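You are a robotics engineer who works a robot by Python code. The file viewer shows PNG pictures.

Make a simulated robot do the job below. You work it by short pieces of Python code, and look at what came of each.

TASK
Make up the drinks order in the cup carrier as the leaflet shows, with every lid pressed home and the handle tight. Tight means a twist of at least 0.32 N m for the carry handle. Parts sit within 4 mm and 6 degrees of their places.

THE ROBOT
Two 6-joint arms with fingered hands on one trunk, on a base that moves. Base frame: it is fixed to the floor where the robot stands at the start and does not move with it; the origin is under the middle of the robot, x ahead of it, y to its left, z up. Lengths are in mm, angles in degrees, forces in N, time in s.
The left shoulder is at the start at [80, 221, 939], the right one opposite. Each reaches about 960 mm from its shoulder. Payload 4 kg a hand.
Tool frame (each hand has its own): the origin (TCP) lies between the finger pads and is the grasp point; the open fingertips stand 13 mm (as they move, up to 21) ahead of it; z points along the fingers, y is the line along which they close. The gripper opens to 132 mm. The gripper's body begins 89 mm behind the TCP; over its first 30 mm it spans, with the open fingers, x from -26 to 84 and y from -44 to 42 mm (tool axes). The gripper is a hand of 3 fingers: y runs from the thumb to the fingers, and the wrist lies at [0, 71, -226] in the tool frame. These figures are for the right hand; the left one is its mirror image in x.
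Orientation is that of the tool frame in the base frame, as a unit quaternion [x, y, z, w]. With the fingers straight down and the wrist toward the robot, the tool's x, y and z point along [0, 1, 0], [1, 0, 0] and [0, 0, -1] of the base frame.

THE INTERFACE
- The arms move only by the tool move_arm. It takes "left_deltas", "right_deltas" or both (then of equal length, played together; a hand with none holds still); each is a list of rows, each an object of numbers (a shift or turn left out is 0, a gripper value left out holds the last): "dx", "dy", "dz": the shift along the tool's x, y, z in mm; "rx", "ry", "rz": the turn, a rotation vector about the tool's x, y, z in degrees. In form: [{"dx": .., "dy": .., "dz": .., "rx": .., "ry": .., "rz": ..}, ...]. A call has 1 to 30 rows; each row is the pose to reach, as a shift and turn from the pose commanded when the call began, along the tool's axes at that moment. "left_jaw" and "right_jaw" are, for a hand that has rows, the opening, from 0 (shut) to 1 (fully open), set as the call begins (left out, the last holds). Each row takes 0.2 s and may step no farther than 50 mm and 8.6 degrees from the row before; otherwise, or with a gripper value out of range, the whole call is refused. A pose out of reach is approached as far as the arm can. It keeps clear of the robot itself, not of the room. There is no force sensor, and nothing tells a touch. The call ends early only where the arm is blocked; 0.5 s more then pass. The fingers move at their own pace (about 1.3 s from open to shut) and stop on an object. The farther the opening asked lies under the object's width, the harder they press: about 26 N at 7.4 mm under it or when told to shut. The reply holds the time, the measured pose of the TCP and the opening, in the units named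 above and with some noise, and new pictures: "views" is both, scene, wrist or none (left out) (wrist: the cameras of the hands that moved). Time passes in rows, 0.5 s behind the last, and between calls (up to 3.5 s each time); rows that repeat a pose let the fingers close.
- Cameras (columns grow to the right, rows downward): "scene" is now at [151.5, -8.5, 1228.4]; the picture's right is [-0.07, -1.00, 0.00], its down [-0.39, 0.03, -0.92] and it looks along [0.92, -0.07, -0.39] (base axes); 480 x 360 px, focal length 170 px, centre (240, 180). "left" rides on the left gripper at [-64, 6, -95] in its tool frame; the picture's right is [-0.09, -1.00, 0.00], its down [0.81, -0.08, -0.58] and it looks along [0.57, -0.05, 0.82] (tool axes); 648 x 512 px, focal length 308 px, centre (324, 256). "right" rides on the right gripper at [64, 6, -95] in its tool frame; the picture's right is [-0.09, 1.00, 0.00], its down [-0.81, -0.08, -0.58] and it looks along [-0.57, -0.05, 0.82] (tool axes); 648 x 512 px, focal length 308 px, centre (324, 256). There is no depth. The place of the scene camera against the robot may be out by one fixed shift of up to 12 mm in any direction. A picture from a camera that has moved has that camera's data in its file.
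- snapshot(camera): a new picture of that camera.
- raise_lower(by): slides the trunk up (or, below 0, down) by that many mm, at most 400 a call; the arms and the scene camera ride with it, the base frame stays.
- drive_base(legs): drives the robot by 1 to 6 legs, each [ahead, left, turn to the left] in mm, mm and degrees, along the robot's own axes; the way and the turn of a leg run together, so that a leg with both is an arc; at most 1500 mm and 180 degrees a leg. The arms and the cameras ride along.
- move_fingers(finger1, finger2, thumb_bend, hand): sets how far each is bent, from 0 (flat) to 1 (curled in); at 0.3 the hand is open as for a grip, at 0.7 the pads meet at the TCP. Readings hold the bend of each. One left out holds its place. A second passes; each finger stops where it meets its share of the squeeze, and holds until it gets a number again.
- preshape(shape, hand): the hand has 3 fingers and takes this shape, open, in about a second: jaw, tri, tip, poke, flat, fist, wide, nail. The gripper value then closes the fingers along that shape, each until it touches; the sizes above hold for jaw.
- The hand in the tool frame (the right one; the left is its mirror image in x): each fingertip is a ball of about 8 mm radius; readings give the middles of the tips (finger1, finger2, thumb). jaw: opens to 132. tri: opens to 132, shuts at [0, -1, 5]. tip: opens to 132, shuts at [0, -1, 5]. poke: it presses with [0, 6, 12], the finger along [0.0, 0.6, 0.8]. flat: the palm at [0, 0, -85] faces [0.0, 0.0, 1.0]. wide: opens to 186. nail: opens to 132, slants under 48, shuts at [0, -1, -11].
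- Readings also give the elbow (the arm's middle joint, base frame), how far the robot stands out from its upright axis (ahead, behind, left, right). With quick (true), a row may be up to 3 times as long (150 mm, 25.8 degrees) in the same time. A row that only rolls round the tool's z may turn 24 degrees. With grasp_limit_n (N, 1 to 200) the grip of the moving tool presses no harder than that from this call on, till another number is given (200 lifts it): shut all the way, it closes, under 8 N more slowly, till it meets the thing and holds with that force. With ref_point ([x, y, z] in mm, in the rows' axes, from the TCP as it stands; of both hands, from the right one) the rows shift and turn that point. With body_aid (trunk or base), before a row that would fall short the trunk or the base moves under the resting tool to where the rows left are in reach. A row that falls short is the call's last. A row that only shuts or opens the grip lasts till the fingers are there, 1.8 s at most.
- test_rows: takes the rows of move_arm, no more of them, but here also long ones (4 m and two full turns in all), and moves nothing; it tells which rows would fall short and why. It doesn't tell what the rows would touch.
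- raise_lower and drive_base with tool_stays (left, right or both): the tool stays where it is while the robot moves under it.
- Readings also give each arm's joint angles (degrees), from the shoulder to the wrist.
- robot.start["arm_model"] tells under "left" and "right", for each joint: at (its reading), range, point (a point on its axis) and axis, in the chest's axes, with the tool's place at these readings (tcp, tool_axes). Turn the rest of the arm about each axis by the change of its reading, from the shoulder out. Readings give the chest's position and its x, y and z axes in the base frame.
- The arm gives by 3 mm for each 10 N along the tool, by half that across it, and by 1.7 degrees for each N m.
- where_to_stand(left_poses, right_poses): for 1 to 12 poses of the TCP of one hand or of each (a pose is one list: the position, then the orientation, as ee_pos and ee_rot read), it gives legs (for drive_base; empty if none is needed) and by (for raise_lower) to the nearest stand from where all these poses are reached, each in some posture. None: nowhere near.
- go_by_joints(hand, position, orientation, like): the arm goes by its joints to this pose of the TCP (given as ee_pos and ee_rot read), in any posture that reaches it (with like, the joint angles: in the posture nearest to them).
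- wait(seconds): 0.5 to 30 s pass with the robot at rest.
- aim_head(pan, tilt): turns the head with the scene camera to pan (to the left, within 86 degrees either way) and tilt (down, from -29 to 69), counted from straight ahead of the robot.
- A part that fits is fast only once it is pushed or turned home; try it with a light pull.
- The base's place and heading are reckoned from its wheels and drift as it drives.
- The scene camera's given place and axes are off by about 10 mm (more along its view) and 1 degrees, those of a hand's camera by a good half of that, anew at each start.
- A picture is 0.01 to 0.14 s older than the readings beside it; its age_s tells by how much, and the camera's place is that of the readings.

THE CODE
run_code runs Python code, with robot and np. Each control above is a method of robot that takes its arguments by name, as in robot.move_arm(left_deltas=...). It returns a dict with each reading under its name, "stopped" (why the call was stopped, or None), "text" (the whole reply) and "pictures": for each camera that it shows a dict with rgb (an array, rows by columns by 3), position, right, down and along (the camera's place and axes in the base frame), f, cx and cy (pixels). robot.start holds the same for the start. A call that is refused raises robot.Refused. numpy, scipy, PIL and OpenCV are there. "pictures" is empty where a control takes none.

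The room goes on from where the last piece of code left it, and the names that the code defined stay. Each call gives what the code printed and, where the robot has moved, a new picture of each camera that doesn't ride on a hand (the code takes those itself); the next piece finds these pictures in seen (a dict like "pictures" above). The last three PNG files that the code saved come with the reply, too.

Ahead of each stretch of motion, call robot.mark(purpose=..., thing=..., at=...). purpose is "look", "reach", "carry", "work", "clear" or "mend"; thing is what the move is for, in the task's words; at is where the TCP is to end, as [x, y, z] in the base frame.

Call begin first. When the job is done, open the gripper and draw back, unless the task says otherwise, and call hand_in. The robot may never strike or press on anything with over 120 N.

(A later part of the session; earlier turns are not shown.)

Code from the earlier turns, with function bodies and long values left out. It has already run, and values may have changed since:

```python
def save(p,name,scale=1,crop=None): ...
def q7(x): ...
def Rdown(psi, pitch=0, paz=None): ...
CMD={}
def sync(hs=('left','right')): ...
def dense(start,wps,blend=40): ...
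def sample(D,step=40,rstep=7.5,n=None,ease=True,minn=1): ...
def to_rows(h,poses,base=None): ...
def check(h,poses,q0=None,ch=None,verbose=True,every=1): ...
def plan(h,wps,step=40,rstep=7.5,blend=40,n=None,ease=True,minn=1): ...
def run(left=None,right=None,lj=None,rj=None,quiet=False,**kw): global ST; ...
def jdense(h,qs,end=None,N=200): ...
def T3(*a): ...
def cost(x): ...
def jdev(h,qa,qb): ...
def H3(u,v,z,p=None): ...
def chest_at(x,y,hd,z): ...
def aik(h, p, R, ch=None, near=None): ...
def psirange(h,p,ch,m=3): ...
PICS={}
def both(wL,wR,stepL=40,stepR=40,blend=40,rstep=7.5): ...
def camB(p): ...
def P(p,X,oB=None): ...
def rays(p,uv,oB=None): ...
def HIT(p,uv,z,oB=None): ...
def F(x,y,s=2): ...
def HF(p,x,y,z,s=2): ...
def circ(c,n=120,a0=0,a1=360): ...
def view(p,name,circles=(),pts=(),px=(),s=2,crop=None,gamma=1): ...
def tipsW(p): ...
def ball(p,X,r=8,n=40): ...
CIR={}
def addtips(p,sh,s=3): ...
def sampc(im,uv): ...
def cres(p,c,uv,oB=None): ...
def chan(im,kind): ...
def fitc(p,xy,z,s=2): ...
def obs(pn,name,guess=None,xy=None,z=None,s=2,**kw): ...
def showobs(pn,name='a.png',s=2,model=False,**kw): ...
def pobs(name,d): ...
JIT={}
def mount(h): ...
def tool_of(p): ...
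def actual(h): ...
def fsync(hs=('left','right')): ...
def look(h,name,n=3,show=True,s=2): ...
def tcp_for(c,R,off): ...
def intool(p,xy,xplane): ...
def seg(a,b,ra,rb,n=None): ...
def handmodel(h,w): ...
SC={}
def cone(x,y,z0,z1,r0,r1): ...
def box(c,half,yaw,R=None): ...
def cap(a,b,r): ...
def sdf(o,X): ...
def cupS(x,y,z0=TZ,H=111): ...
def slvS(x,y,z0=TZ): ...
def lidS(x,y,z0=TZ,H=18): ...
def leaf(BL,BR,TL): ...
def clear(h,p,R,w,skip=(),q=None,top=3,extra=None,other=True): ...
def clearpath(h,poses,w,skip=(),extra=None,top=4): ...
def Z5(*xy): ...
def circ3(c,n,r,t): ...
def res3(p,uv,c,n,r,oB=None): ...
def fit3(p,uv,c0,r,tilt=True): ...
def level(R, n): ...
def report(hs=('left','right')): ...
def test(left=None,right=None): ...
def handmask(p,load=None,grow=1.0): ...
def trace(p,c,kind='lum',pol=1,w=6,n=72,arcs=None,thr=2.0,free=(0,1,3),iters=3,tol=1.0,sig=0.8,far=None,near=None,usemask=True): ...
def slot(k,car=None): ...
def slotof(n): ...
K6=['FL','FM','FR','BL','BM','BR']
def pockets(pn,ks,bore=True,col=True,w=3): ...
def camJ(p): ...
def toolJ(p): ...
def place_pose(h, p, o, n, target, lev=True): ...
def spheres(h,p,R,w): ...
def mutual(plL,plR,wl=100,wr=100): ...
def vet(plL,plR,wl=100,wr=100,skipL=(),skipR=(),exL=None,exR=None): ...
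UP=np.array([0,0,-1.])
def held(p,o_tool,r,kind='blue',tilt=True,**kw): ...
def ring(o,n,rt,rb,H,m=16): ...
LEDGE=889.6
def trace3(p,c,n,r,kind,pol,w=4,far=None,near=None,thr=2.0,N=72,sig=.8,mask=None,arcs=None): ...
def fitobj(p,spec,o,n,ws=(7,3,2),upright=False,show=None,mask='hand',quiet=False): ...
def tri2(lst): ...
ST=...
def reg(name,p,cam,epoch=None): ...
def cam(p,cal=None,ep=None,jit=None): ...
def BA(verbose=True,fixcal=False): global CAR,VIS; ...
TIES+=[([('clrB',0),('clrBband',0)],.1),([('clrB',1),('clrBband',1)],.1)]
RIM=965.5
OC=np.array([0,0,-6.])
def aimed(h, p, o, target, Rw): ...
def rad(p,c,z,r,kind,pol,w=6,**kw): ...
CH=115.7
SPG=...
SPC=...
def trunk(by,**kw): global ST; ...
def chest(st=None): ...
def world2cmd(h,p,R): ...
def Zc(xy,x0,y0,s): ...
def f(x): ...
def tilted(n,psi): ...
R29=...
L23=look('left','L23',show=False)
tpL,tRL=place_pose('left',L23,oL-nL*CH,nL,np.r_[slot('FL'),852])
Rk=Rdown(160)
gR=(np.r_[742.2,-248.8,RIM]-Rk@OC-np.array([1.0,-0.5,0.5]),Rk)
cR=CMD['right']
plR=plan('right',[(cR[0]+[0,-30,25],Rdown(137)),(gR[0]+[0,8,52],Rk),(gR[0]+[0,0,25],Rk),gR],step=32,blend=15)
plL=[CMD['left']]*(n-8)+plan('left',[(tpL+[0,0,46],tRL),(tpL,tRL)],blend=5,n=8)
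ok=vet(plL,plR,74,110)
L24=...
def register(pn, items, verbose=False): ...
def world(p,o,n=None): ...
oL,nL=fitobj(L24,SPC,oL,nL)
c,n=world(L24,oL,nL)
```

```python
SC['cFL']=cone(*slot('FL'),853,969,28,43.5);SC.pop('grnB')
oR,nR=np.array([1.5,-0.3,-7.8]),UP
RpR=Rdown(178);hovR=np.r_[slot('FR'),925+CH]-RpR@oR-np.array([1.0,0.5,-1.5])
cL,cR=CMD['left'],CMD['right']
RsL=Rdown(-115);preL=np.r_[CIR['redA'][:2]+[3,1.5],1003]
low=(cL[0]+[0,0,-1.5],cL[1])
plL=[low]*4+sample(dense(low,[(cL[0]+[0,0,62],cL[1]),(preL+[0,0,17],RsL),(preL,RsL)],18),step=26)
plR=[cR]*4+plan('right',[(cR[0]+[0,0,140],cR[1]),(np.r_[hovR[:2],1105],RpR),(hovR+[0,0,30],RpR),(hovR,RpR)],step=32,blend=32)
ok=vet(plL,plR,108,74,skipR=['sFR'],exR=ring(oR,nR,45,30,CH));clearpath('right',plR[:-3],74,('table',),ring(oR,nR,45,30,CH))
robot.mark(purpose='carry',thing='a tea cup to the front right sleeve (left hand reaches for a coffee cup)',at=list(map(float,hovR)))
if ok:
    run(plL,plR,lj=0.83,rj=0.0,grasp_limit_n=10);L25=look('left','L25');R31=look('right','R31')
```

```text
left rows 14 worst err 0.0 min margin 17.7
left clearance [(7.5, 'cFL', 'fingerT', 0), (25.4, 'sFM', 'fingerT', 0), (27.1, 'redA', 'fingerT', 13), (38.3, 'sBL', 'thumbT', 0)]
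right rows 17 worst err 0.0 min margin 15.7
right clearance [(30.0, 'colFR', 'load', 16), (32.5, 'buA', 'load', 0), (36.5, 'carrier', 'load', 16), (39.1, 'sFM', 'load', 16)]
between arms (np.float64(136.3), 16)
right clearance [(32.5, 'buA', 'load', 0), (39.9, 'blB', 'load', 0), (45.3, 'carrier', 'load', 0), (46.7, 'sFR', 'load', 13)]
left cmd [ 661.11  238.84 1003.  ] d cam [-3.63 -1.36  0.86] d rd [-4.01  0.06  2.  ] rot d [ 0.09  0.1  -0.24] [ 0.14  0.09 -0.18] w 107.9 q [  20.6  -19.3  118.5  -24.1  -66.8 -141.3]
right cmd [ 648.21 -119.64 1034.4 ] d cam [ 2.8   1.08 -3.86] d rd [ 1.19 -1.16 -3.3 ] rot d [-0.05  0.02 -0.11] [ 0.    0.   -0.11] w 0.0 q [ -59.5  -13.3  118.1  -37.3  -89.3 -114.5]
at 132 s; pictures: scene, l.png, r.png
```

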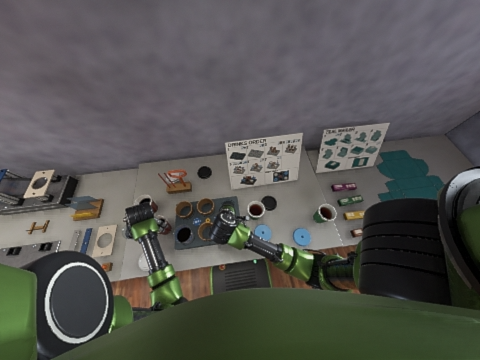

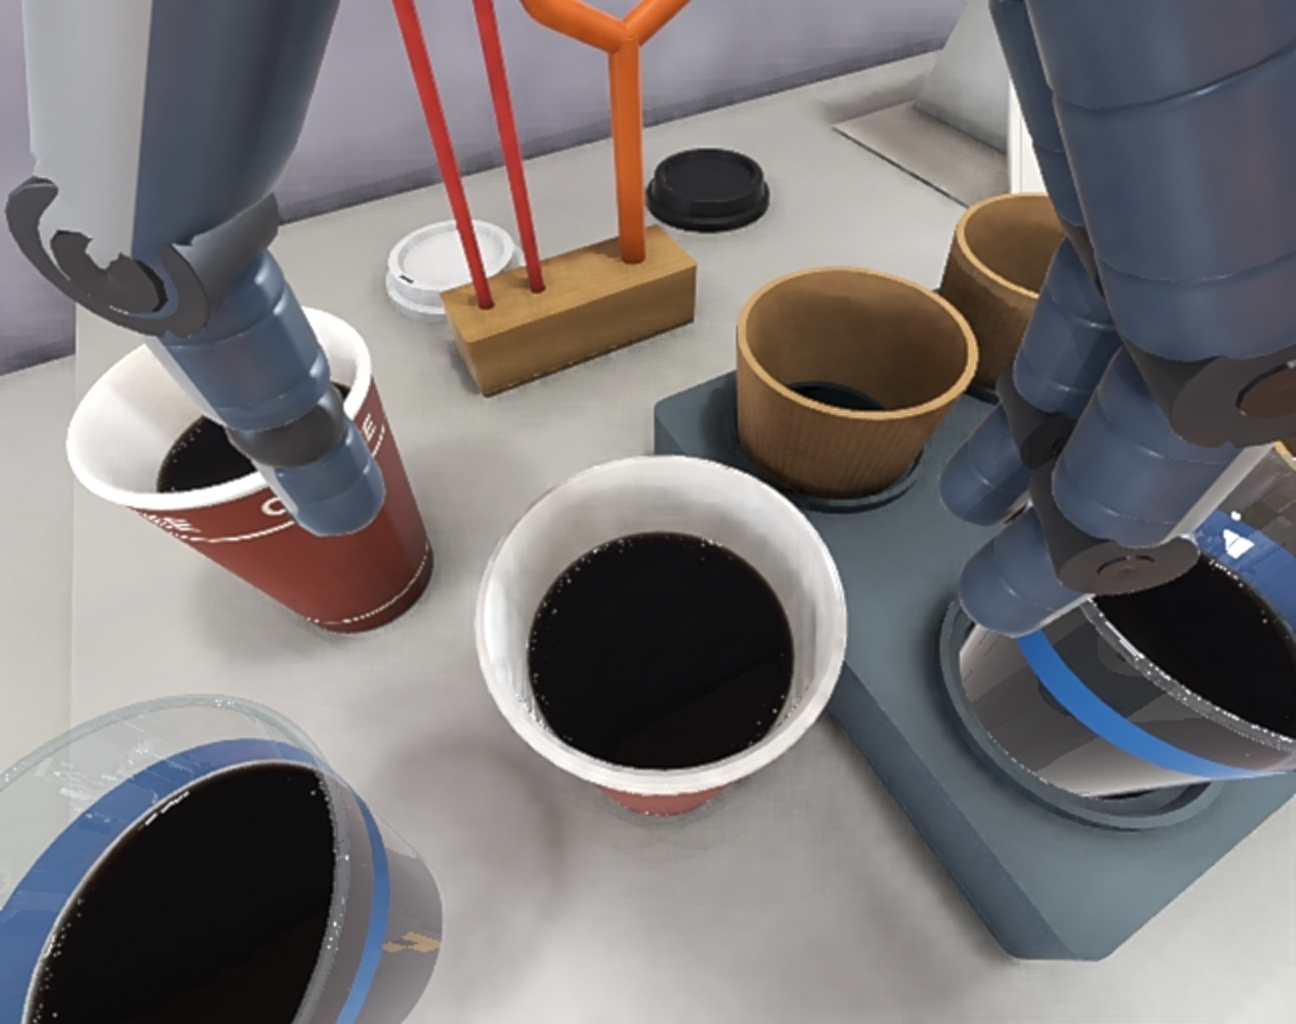

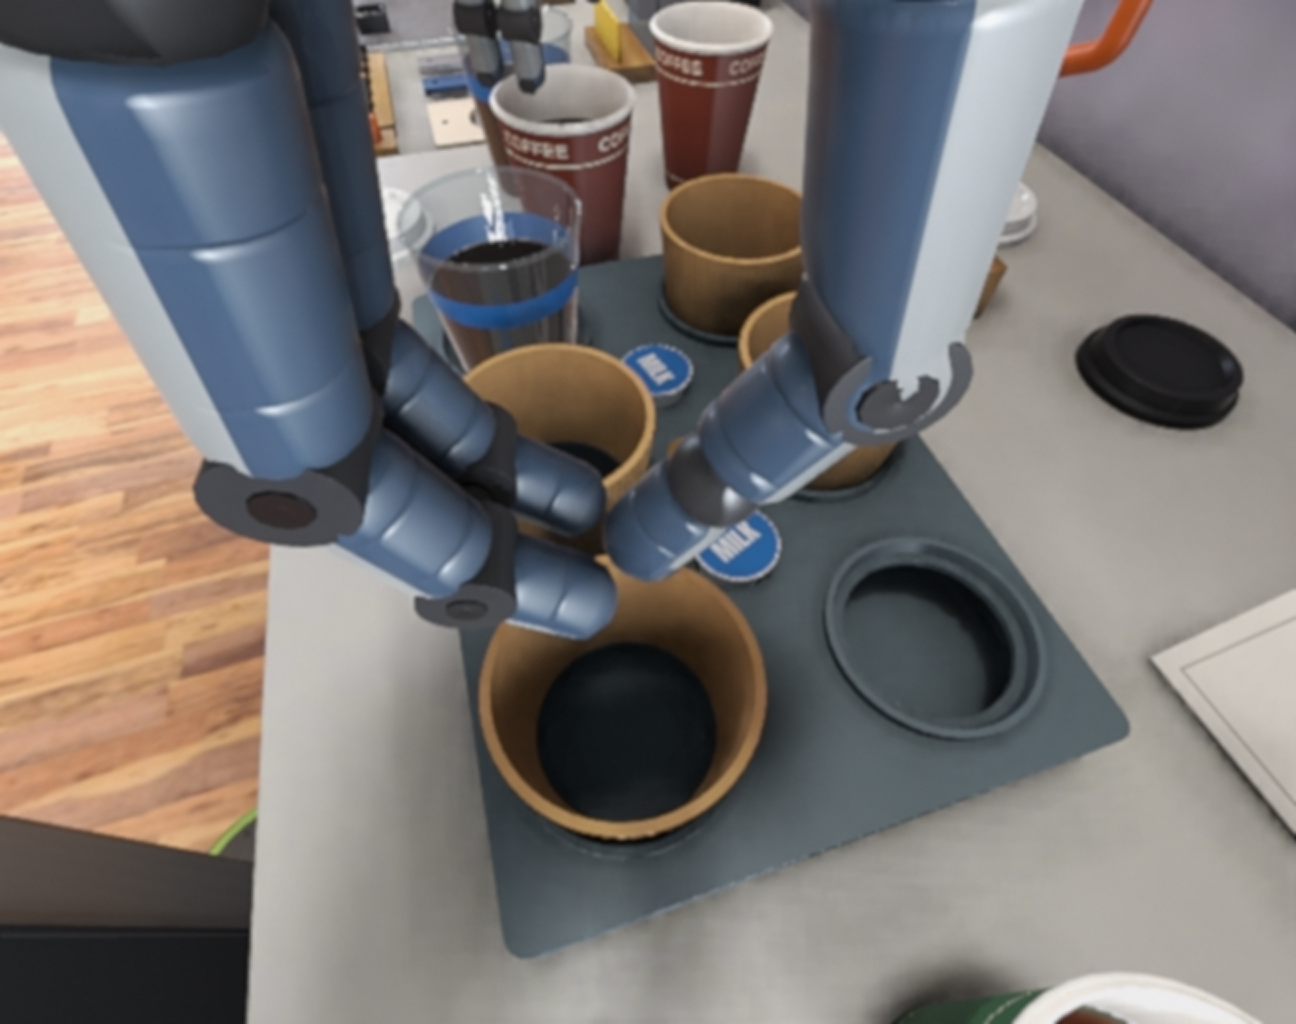

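```python
import inspect
p=look('scene','S8')
view(p,'s.png',circles=[np.array([742,-250,965.5,44.4]),np.array([742,-250,849.8,30])],s=3)
p=look('right','R32')
p=PICS['L25']; save(p['rgb'][::-1,::-1],'l.png',2)
print(ST['text'])
```

```text
time: 131.6
left_ee_pos: [657.1, 238.9, 1005.0]
left_ee_rot: [0.976, -0.218, -0.001, -0.001]
left_grip_width: 107.9
left_shape: jaw
left_bend: [0.37, 0.37, 0.37]
left_fingertips: [[-11.4, 61.7, 4.5], [11.4, 63.5, 4.9], [0.6, -64.9, 3.3]]
left_joint angles: [20.6, -19.3, 0.0, 118.5, -24.1, -66.8, -141.3]
left_elbow: [326.3, 6.8, 1213.4]
right_ee_pos: [649.4, -120.8, 1031.1]
right_ee_rot: [-0.694, 0.72, 0.0, 0.0]
right_grip_width: 0.0
right_shape: jaw
right_bend: [0.7, 0.69, 0.7]
right_fingertips: [[11.9, 8.4, 5.1], [-12.1, 9.0, 5.9], [0.1, -5.8, 4.1]]
right_joint angles: [-59.5, -13.3, 0.0, 118.1, -37.3, -89.3, -114.5]
right_elbow: [451.1, -434.8, 1207.9]
left joints allow a turn about the tool's z of: [20.0, -70.0]
right joints allow a turn about the tool's z of: [40.0, -50.0]
trunk travel left (down, up): [-833.0, 7.0]
robot x, y, heading: [356.0, -180.5, 8.8]
stands out: [412.0, 290.0, 441.0, 340.0]
chest position: [358.2, -181.8, 1579.6]
chest axes: [[0.9887, 0.1502, -0.0008], [-0.1502, 0.9887, -0.0004], [0.0007, 0.0005, 1.0]]
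head pan, tilt: [-8.0, 62.1]
at 132 s; pictures: s.png, r.png, l.png
```

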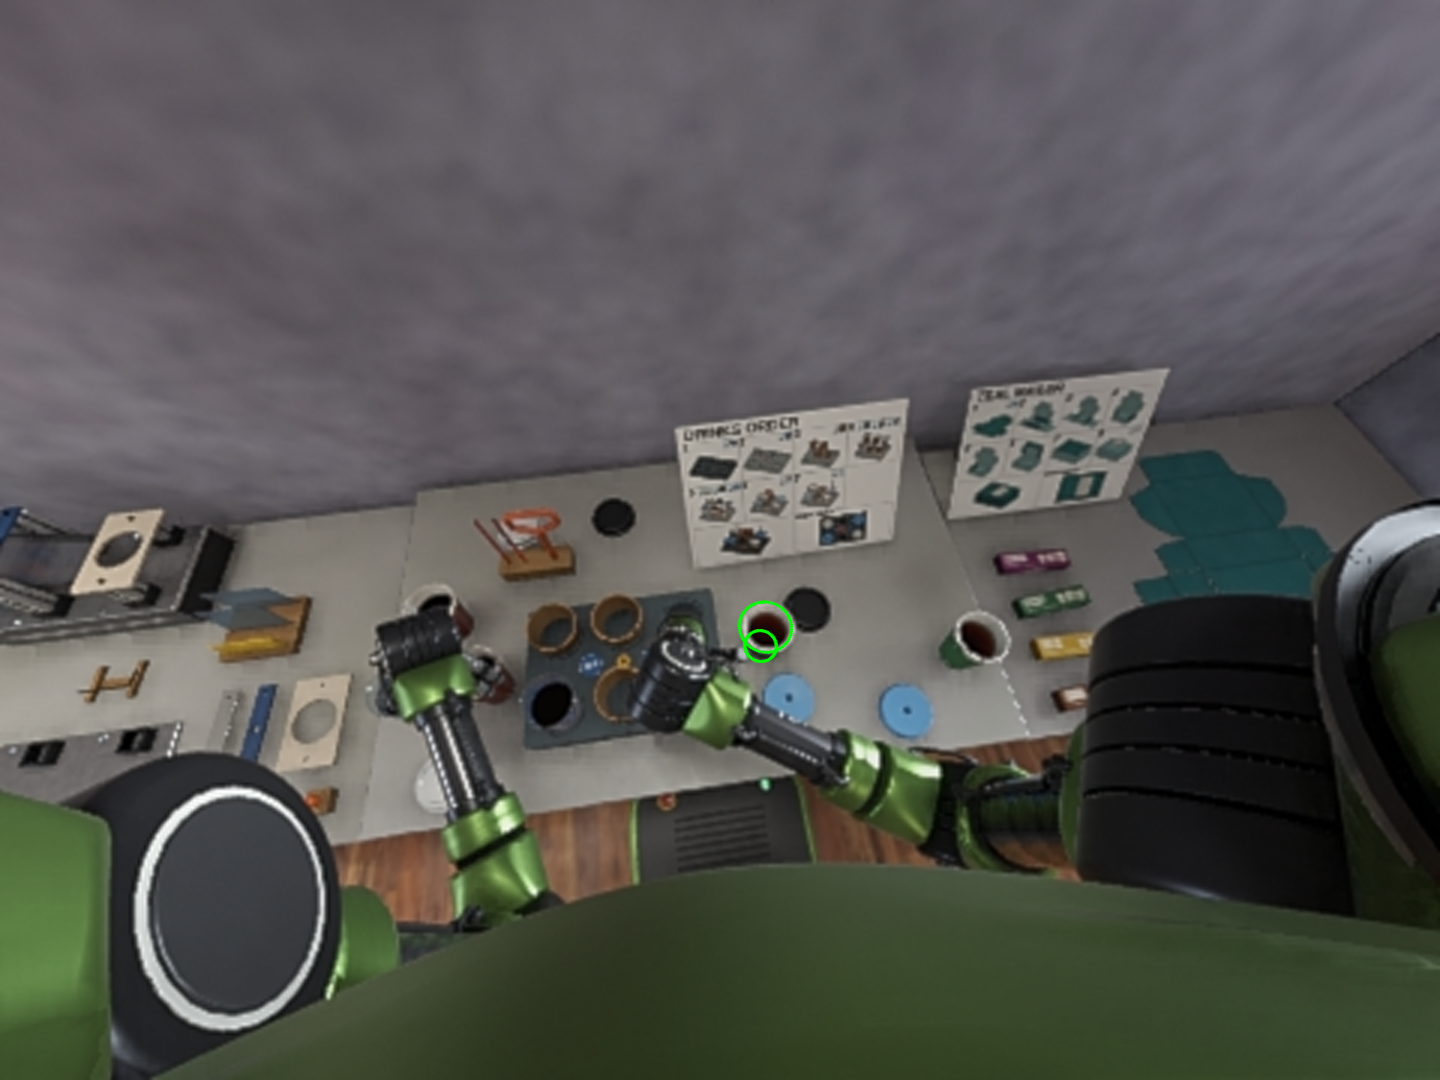

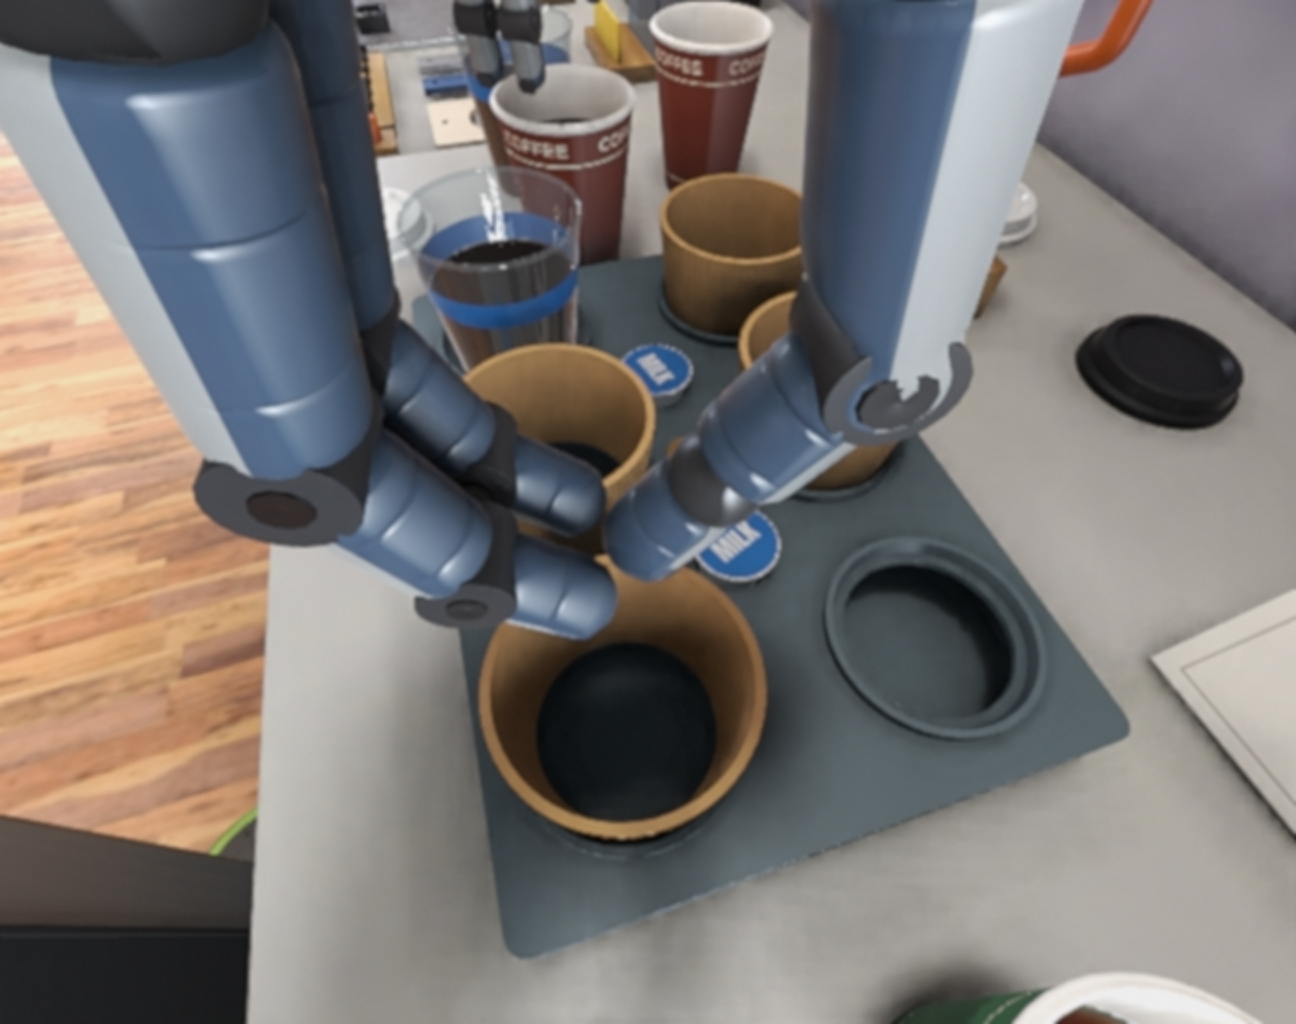

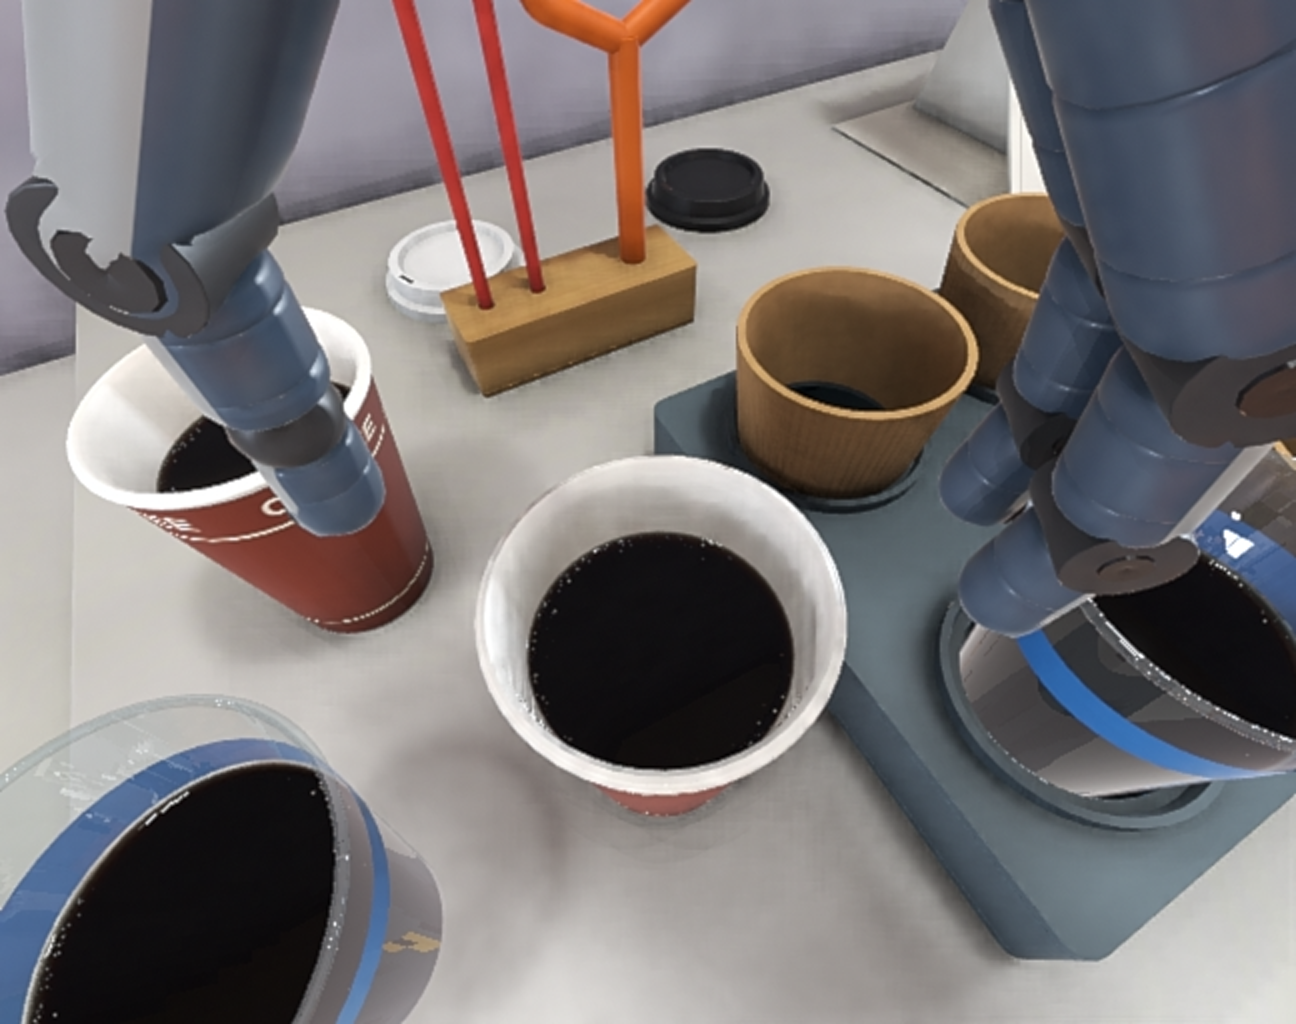

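```python
SC['grnB']=cone(742,-250,849.8,965.5,30,44)
SPR=[SPG[0],SPG[1],(115.7,30.0,dict(kind='red',pol=1,near=35))]
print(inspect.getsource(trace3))
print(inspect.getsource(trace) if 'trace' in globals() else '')
p=PICS['L25']
t,R=p['tool']
o,n=fitobj(p,SPR,R.T@(np.array([658,237,965.5])-t),R.T@UP,upright=True,show='l.png')
p=PICS['R32']
view(p,'r.png',circles=[np.array([742,-250,965.5,44.4])])
print(CIR.keys())
```

```text
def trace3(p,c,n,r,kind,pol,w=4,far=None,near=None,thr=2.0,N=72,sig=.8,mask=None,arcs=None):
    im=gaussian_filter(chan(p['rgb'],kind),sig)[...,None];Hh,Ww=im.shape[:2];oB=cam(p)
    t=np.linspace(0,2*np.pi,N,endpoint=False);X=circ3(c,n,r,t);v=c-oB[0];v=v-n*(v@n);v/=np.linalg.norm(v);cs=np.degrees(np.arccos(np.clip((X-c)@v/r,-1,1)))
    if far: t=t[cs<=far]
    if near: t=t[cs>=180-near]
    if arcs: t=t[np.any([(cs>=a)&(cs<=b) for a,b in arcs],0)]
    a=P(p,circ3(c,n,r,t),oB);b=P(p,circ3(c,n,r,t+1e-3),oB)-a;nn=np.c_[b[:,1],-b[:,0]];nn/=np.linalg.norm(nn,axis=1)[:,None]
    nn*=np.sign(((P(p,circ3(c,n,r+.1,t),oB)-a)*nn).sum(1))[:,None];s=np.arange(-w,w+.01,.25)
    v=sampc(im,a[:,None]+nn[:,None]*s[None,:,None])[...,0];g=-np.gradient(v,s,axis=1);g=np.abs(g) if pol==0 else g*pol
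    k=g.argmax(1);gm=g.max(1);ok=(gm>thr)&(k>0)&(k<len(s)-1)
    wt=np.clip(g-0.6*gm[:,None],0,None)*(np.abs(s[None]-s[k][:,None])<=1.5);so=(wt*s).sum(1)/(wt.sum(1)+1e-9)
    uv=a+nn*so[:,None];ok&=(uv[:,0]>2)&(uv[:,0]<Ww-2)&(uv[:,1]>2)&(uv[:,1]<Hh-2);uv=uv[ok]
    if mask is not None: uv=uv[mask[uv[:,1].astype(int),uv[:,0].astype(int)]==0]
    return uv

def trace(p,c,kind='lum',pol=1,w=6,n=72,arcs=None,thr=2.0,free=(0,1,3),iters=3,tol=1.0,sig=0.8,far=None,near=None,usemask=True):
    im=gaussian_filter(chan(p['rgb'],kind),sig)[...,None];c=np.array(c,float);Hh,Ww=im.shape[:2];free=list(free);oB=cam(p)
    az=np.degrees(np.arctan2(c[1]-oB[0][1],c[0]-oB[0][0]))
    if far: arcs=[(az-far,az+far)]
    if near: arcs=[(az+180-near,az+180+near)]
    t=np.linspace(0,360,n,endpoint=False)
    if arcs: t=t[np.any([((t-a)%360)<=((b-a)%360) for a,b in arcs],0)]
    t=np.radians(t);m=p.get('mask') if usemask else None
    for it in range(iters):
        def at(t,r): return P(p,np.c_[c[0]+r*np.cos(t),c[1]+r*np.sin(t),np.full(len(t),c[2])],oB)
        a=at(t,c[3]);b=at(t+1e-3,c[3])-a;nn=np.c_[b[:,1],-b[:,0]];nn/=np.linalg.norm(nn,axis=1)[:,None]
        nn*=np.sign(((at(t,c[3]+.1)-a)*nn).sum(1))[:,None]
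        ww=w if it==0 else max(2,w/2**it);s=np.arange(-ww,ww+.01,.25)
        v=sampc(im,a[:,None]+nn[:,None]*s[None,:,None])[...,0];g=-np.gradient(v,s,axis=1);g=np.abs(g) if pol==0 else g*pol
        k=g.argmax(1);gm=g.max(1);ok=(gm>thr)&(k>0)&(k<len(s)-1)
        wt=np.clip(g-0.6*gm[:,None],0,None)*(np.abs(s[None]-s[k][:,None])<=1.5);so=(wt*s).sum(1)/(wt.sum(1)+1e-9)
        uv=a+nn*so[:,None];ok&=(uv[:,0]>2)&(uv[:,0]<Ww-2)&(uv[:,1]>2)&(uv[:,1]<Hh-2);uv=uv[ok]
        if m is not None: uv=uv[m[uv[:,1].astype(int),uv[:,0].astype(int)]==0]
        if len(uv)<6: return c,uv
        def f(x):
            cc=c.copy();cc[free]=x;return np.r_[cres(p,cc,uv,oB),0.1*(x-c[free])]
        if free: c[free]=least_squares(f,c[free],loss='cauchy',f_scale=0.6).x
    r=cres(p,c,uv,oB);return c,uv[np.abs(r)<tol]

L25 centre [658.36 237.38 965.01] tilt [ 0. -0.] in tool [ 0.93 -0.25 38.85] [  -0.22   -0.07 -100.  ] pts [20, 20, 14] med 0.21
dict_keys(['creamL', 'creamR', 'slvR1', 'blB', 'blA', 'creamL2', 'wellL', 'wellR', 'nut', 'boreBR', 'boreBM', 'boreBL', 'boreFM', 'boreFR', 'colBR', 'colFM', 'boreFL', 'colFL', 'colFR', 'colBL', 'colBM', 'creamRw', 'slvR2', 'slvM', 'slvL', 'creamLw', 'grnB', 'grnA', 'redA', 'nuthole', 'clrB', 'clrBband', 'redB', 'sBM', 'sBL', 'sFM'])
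at 132 s; pictures: l.png, r.png
```

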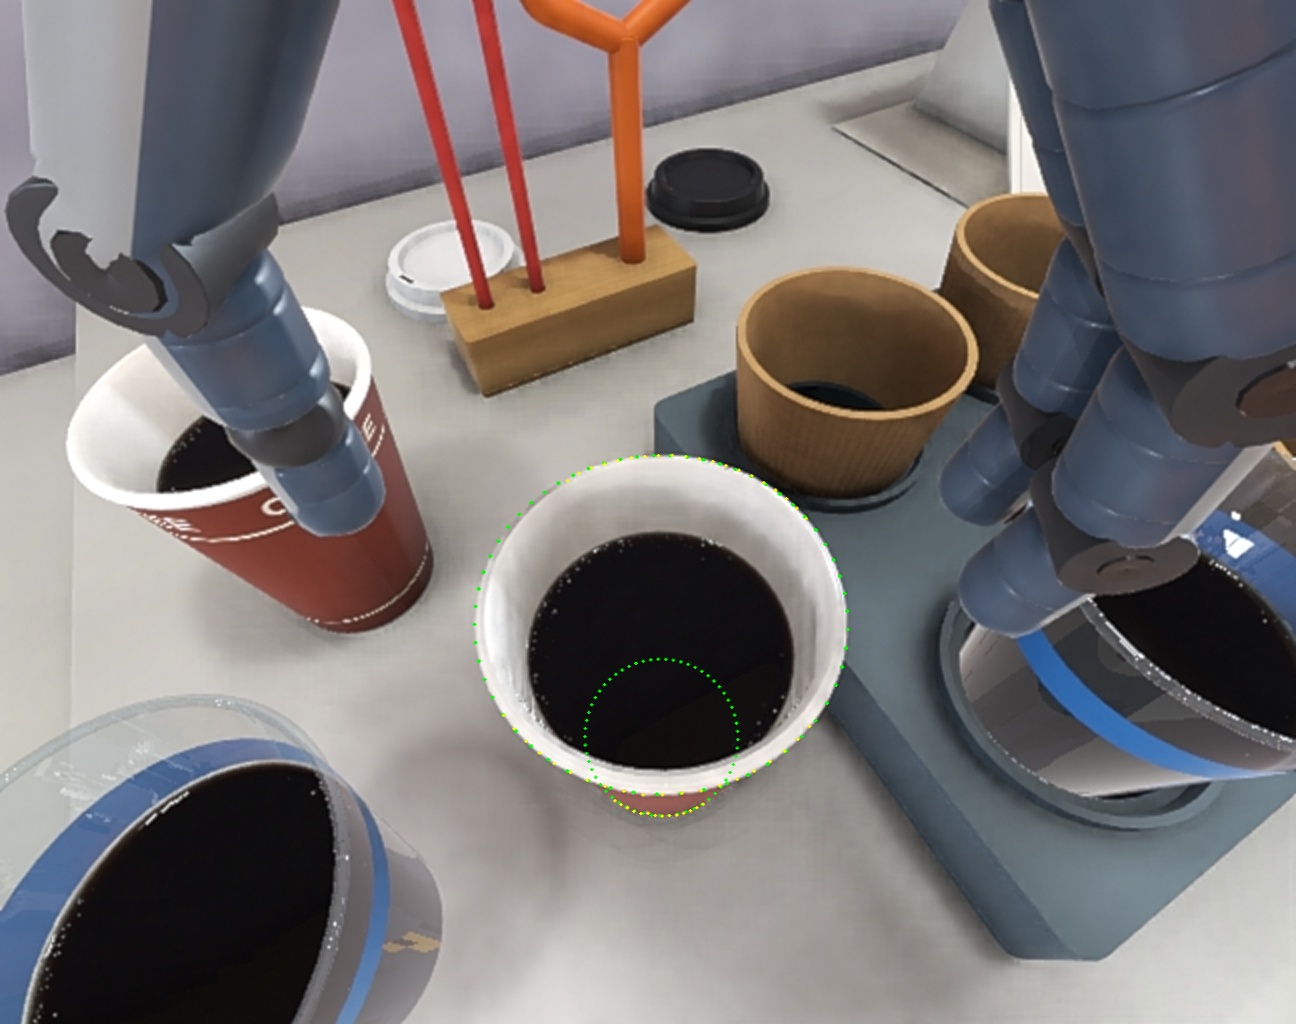

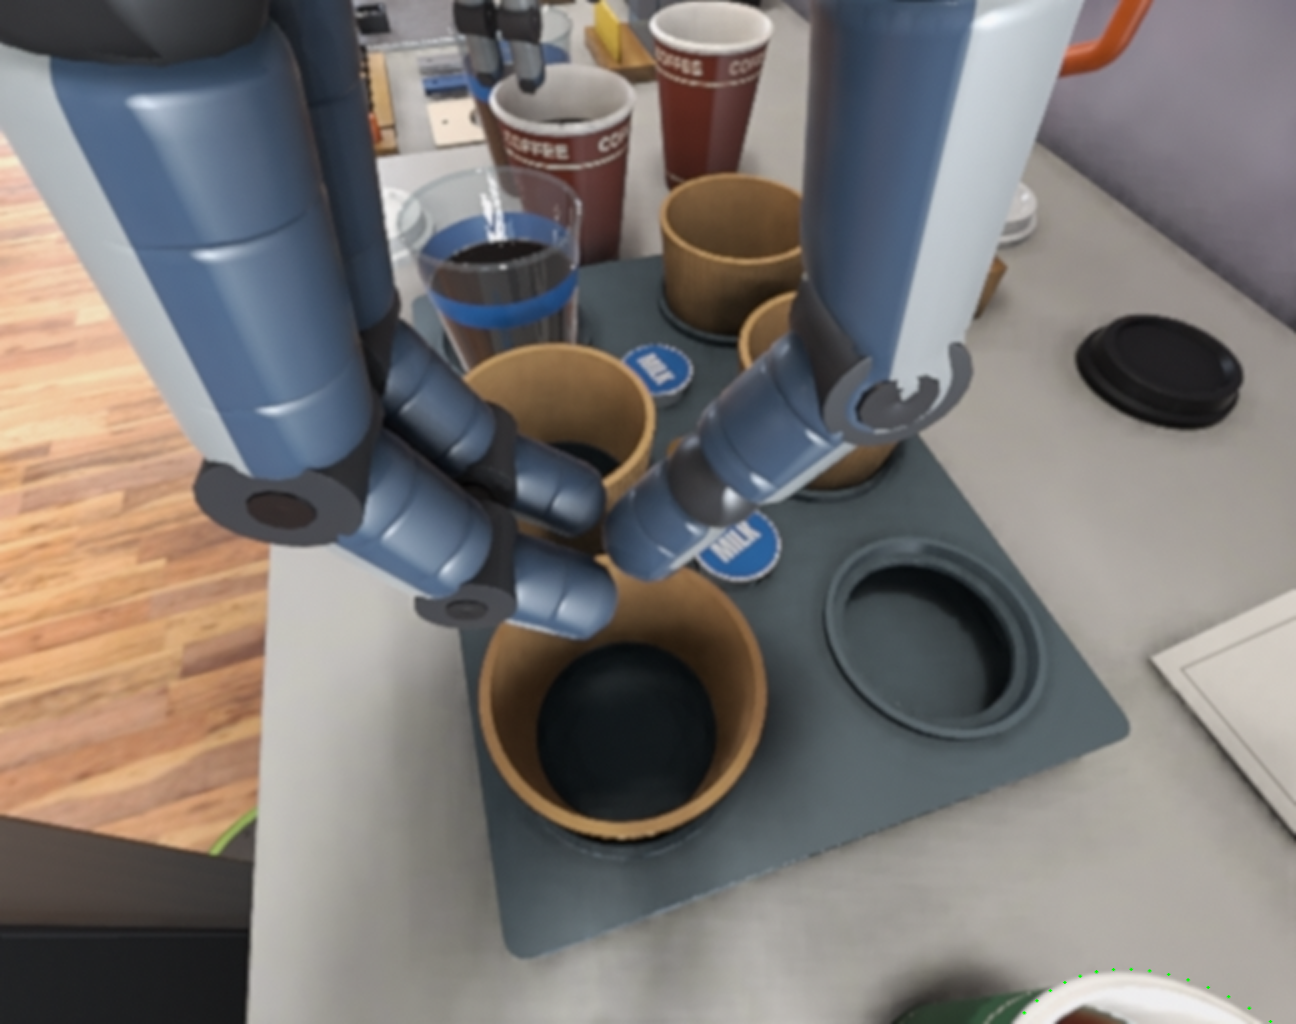

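```python
oRA,nRA=o,n
PICS['R32']['mask']=handmask(PICS['R32'])
register('R32',['sFR','sFM','blA','creamLw','colBR','boreBR'],verbose=['sFR','sFM','sBM','sBL'])
p=PICS['L25'];t,R=p['tool']
dl=R@(oRA-(np.array(OC)+[0,1.5,0]))
print(dl, slot('FR'))
wL=[(CMD['left'][0]+dl,CMD['left'][1])]
wR=[(np.array([741.2,-248.3,1010]),Rdown(160))]
plR=plan('right',wR,step=32)
plL=plan('left',wL,step=15,n=len(plR))
print(len(plR))
vet(plL,plR,108,110,skipL=('redA',),skipR=())
```

```text
R32 sFR [ 649.62 -118.69  945.     43.9 ] 21
R32 sFM [632.06  -5.95 945.89  43.94] 24
R32 blA [1018.48   64.6   851.18   47.13] 27
R32 creamLw [686.87  59.14 903.57  18.01] 42
R32 colBR [779.16 -99.51 896.3   43.88] 28
R32 boreBR [ 779.69 -100.02  886.56   35.45] 30
L [ 0.52 -5.29 -1.11 -0.44  0.87  0.69] R [-3.56  0.71 -4.79  0.59 -0.98  0.48] ep1 [-0.3   1.02  0.06] car [697.04   3.16   8.74 131.92 115.06] [0.43 0.38 0.06]
sBL [745.4  126.97 944.56  43.95] [0.55 0.48 1.08 0.15]
sBM [763.32  13.92 944.74  43.95] [0.51 0.42 1.09 0.14]
sFM [632.44  -7.45 945.99  43.97] [0.47 0.52 1.07 0.15]
sFR [ 650.14 -119.87  944.67   44.2 ] [ 0.77  9.8  27.57  6.6 ]
worst px [(('L2', 'slvM'), 1.45), (('L19', 'bBLb'), 1.41), (('L1', 'hdb'), 1.38), (('L18', 'hdb'), 1.19), (('L2', 'st1b'), 1.13)]
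R32 jit [-0.28 -0.68  0.01 -0.02 -0.1   0.02]
[  1.51   1.26 -44.85] [ 649.31 -120.58]
7
left rows 7 worst err 0.0 min margin 30.2
left clearance [(27.0, 'cFL', 'fingerT', 6), (27.3, 'clrA', 'thumbT', 6), (36.4, 'redB', 'thumbT', 6), (55.9, 'carrier', 'fingerT', 6)]
right rows 7 worst err 0.0 min margin 26.2
right clearance [(34.6, 'grnB', 'thumbT', 5), (62.9, 'sFR', 'fingerT', 3), (99.9, 'sFM', 'fingerT', 0), (109.4, 'colFR', 'fingerT', 4)]
between arms (np.float64(147.0), 0)
at 132 s; pictures: scene
```

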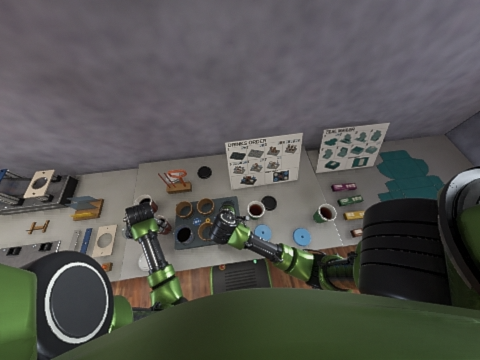

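```python
robot.mark(purpose='mend',thing='tea cup',at=[741.2,-248.3,959.])
run(plL,plR,rj=0.84,grasp_limit_n=15)
p=look('right','R33');t,R=p['tool']
oG,nG=fitobj(p,SPG,R.T@(np.array([742,-250,965.5])-t),R.T@UP,upright=True,show='r.png')
p=look('left','L26');t,R=p['tool']
oRA,nRA=fitobj(p,SPR,R.T@(np.array([658.4,237.4,965.5])-t),R.T@UP,upright=True,show='l.png')
```

```text
left cmd [662.62 240.1  958.15] d cam [-4.09 -1.74  0.34] d rd [-2.82 -1.1   1.85] rot d [ 0.15  0.05 -0.08] [ 0.14  0.09 -0.18] w 107.9 q [  20.7  -18.9  110.8  -25.6  -60.1 -138. ]
right cmd [ 741.2 -248.3 1010. ] d cam [ 1.57 -0.49 -0.23] d rd [ 1.4 -1.6 -2.5] rot d [-0.03  0.01  0.14] [-0.09 -0.07  0.05] w 110.2 q [ -29.9  -18.4  118.4  -34.   -78.5 -121.2]
R33 centre [ 742.04 -251.61  965.73] tilt [-0. -0.] in tool [ 2.88 -0.27 44.04] [   0.05   -0.   -100.  ] pts [19, 20, 0] med 0.12
L26 centre [657.67 237.13 964.39] tilt [ 0. -0.] in tool [-0.27  1.47 -5.9 ] [  -0.18   -0.21 -100.  ] pts [22, 19, 13] med 0.18
at 134 s; pictures: scene, r.png, l.png
```

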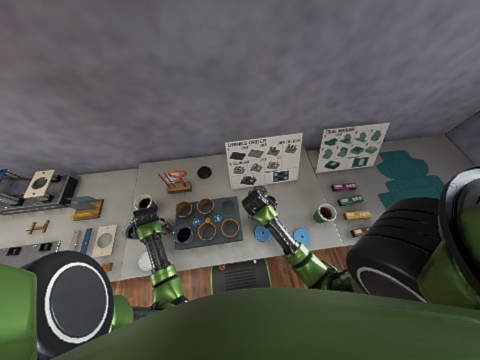

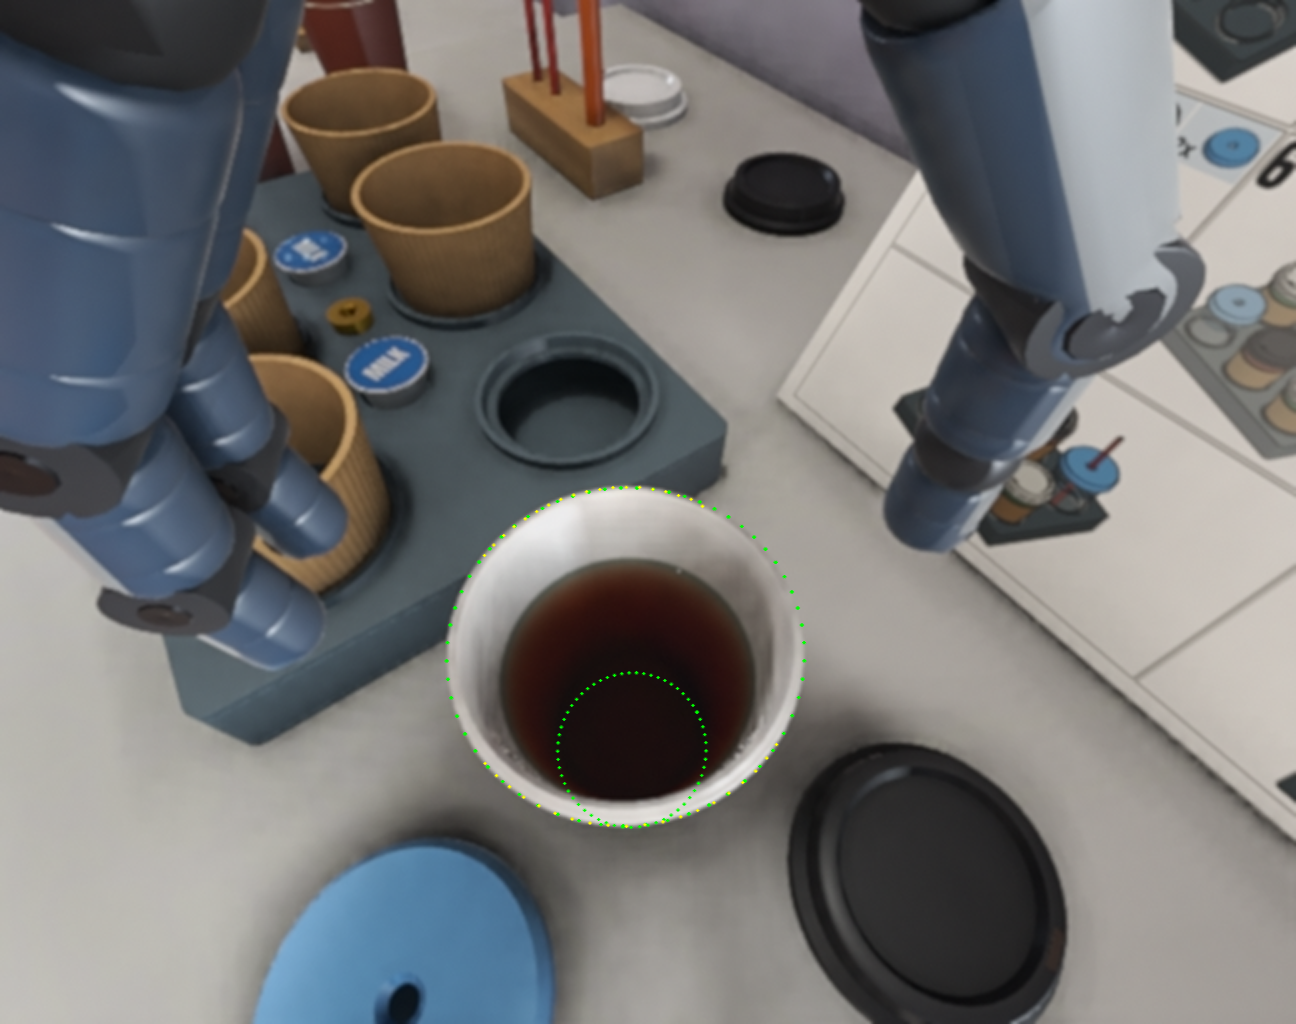

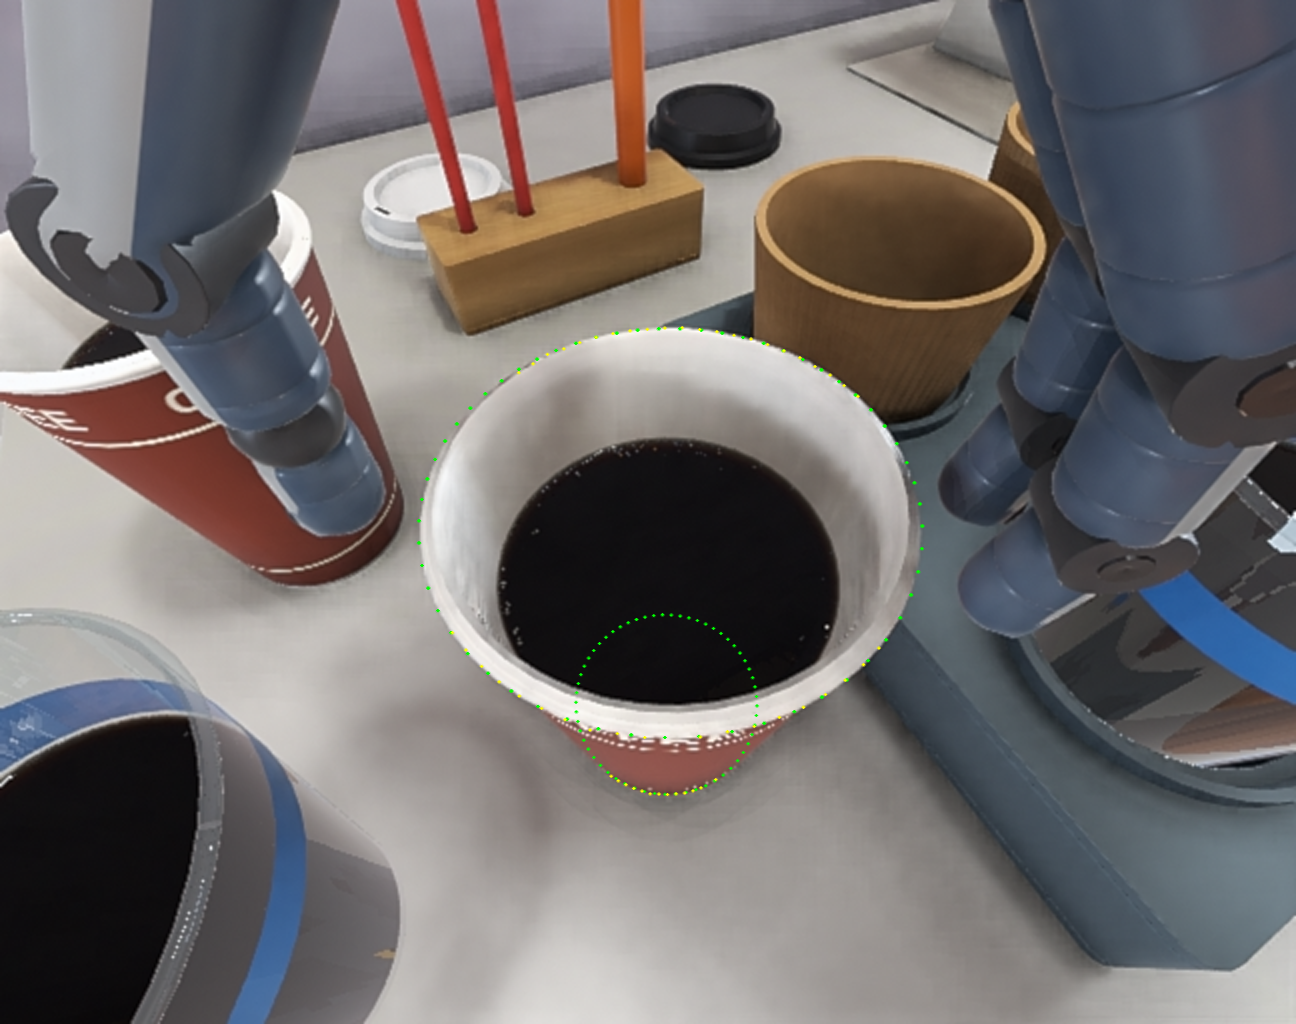

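```python
p=PICS['R33'];t,R=p['tool']
dl=R@(oG-(np.array(OC)+[0,-1,0]))
tgt=CMD['right'][0]+dl
robot.mark(purpose='reach',thing='tea cup',at=[float(x) for x in tgt])
run(right=plan('right',[(tgt,CMD['right'][1])],step=18))
robot.mark(purpose='reach',thing='tea cup and coffee cup',at=[float(x) for x in tgt])
run([CMD['left']],[CMD['right']],lj=0,rj=0,grasp_limit_n=12)
p=look('right','R34');t,R=p['tool']
oG,nG=fitobj(p,SPG,np.array(OC,float),R.T@UP,show='r.png')
p=look('left','L27');t,R=p['tool']
oRA,nRA=fitobj(p,SPR,oRA,R.T@UP,show='l.png')
print(ST['time'],ST['left_fingertips'],ST['right_fingertips'])
```

```text
right cmd [ 739.52 -250.79  959.96] d cam [ 0.56 -0.49 -0.31] d rd [ 0.18 -1.61 -1.86] rot d [-0.03  0.05  0.16] [0.   0.   0.21] w 110.2 q [ -29.7  -18.8  110.3  -35.2  -71.4 -116.3]
left cmd [662.62 240.1  958.15] d cam [-4.18 -1.92 -0.  ] d rd [-2.92 -1.3   1.55] rot d [ 0.11  0.1  -0.08] [ 0.14  0.09 -0.18] w 74.7 q [  20.7  -18.9  110.7  -25.5  -60.2 -138. ]
right cmd [ 739.52 -250.79  959.96] d cam [ 0.78 -0.69 -0.31] d rd [ 0.38 -1.81 -1.86] rot d [-0.02  0.04  0.15] [-0.09 -0.07  0.05] w 75.1 q [ -29.7  -18.8  110.3  -35.2  -71.4 -116.3]
R34 centre [ 741.31 -251.39  967.12] tilt [-0.13  0.28] in tool [-0.42 -0.91 -7.47] [  -0.31    0.44 -100.  ] pts [22, 18, 13] med 0.14
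L27 centre [657.94 237.59 964.47] tilt [ 0.02 -0.12] in tool [-0.22  0.74 -6.32] [  -0.13    0.08 -100.  ] pts [22, 19, 12] med 0.13
137.4 [[-12.0, 46.0, 4.8], [11.9, 47.1, 4.9], [0.2, -46.2, 4.3]] [[12.1, 42.9, 5.5], [-11.0, 43.9, 4.6], [0.8, -49.3, 3.4]]
at 137 s; pictures: scene, r.png, l.png
```

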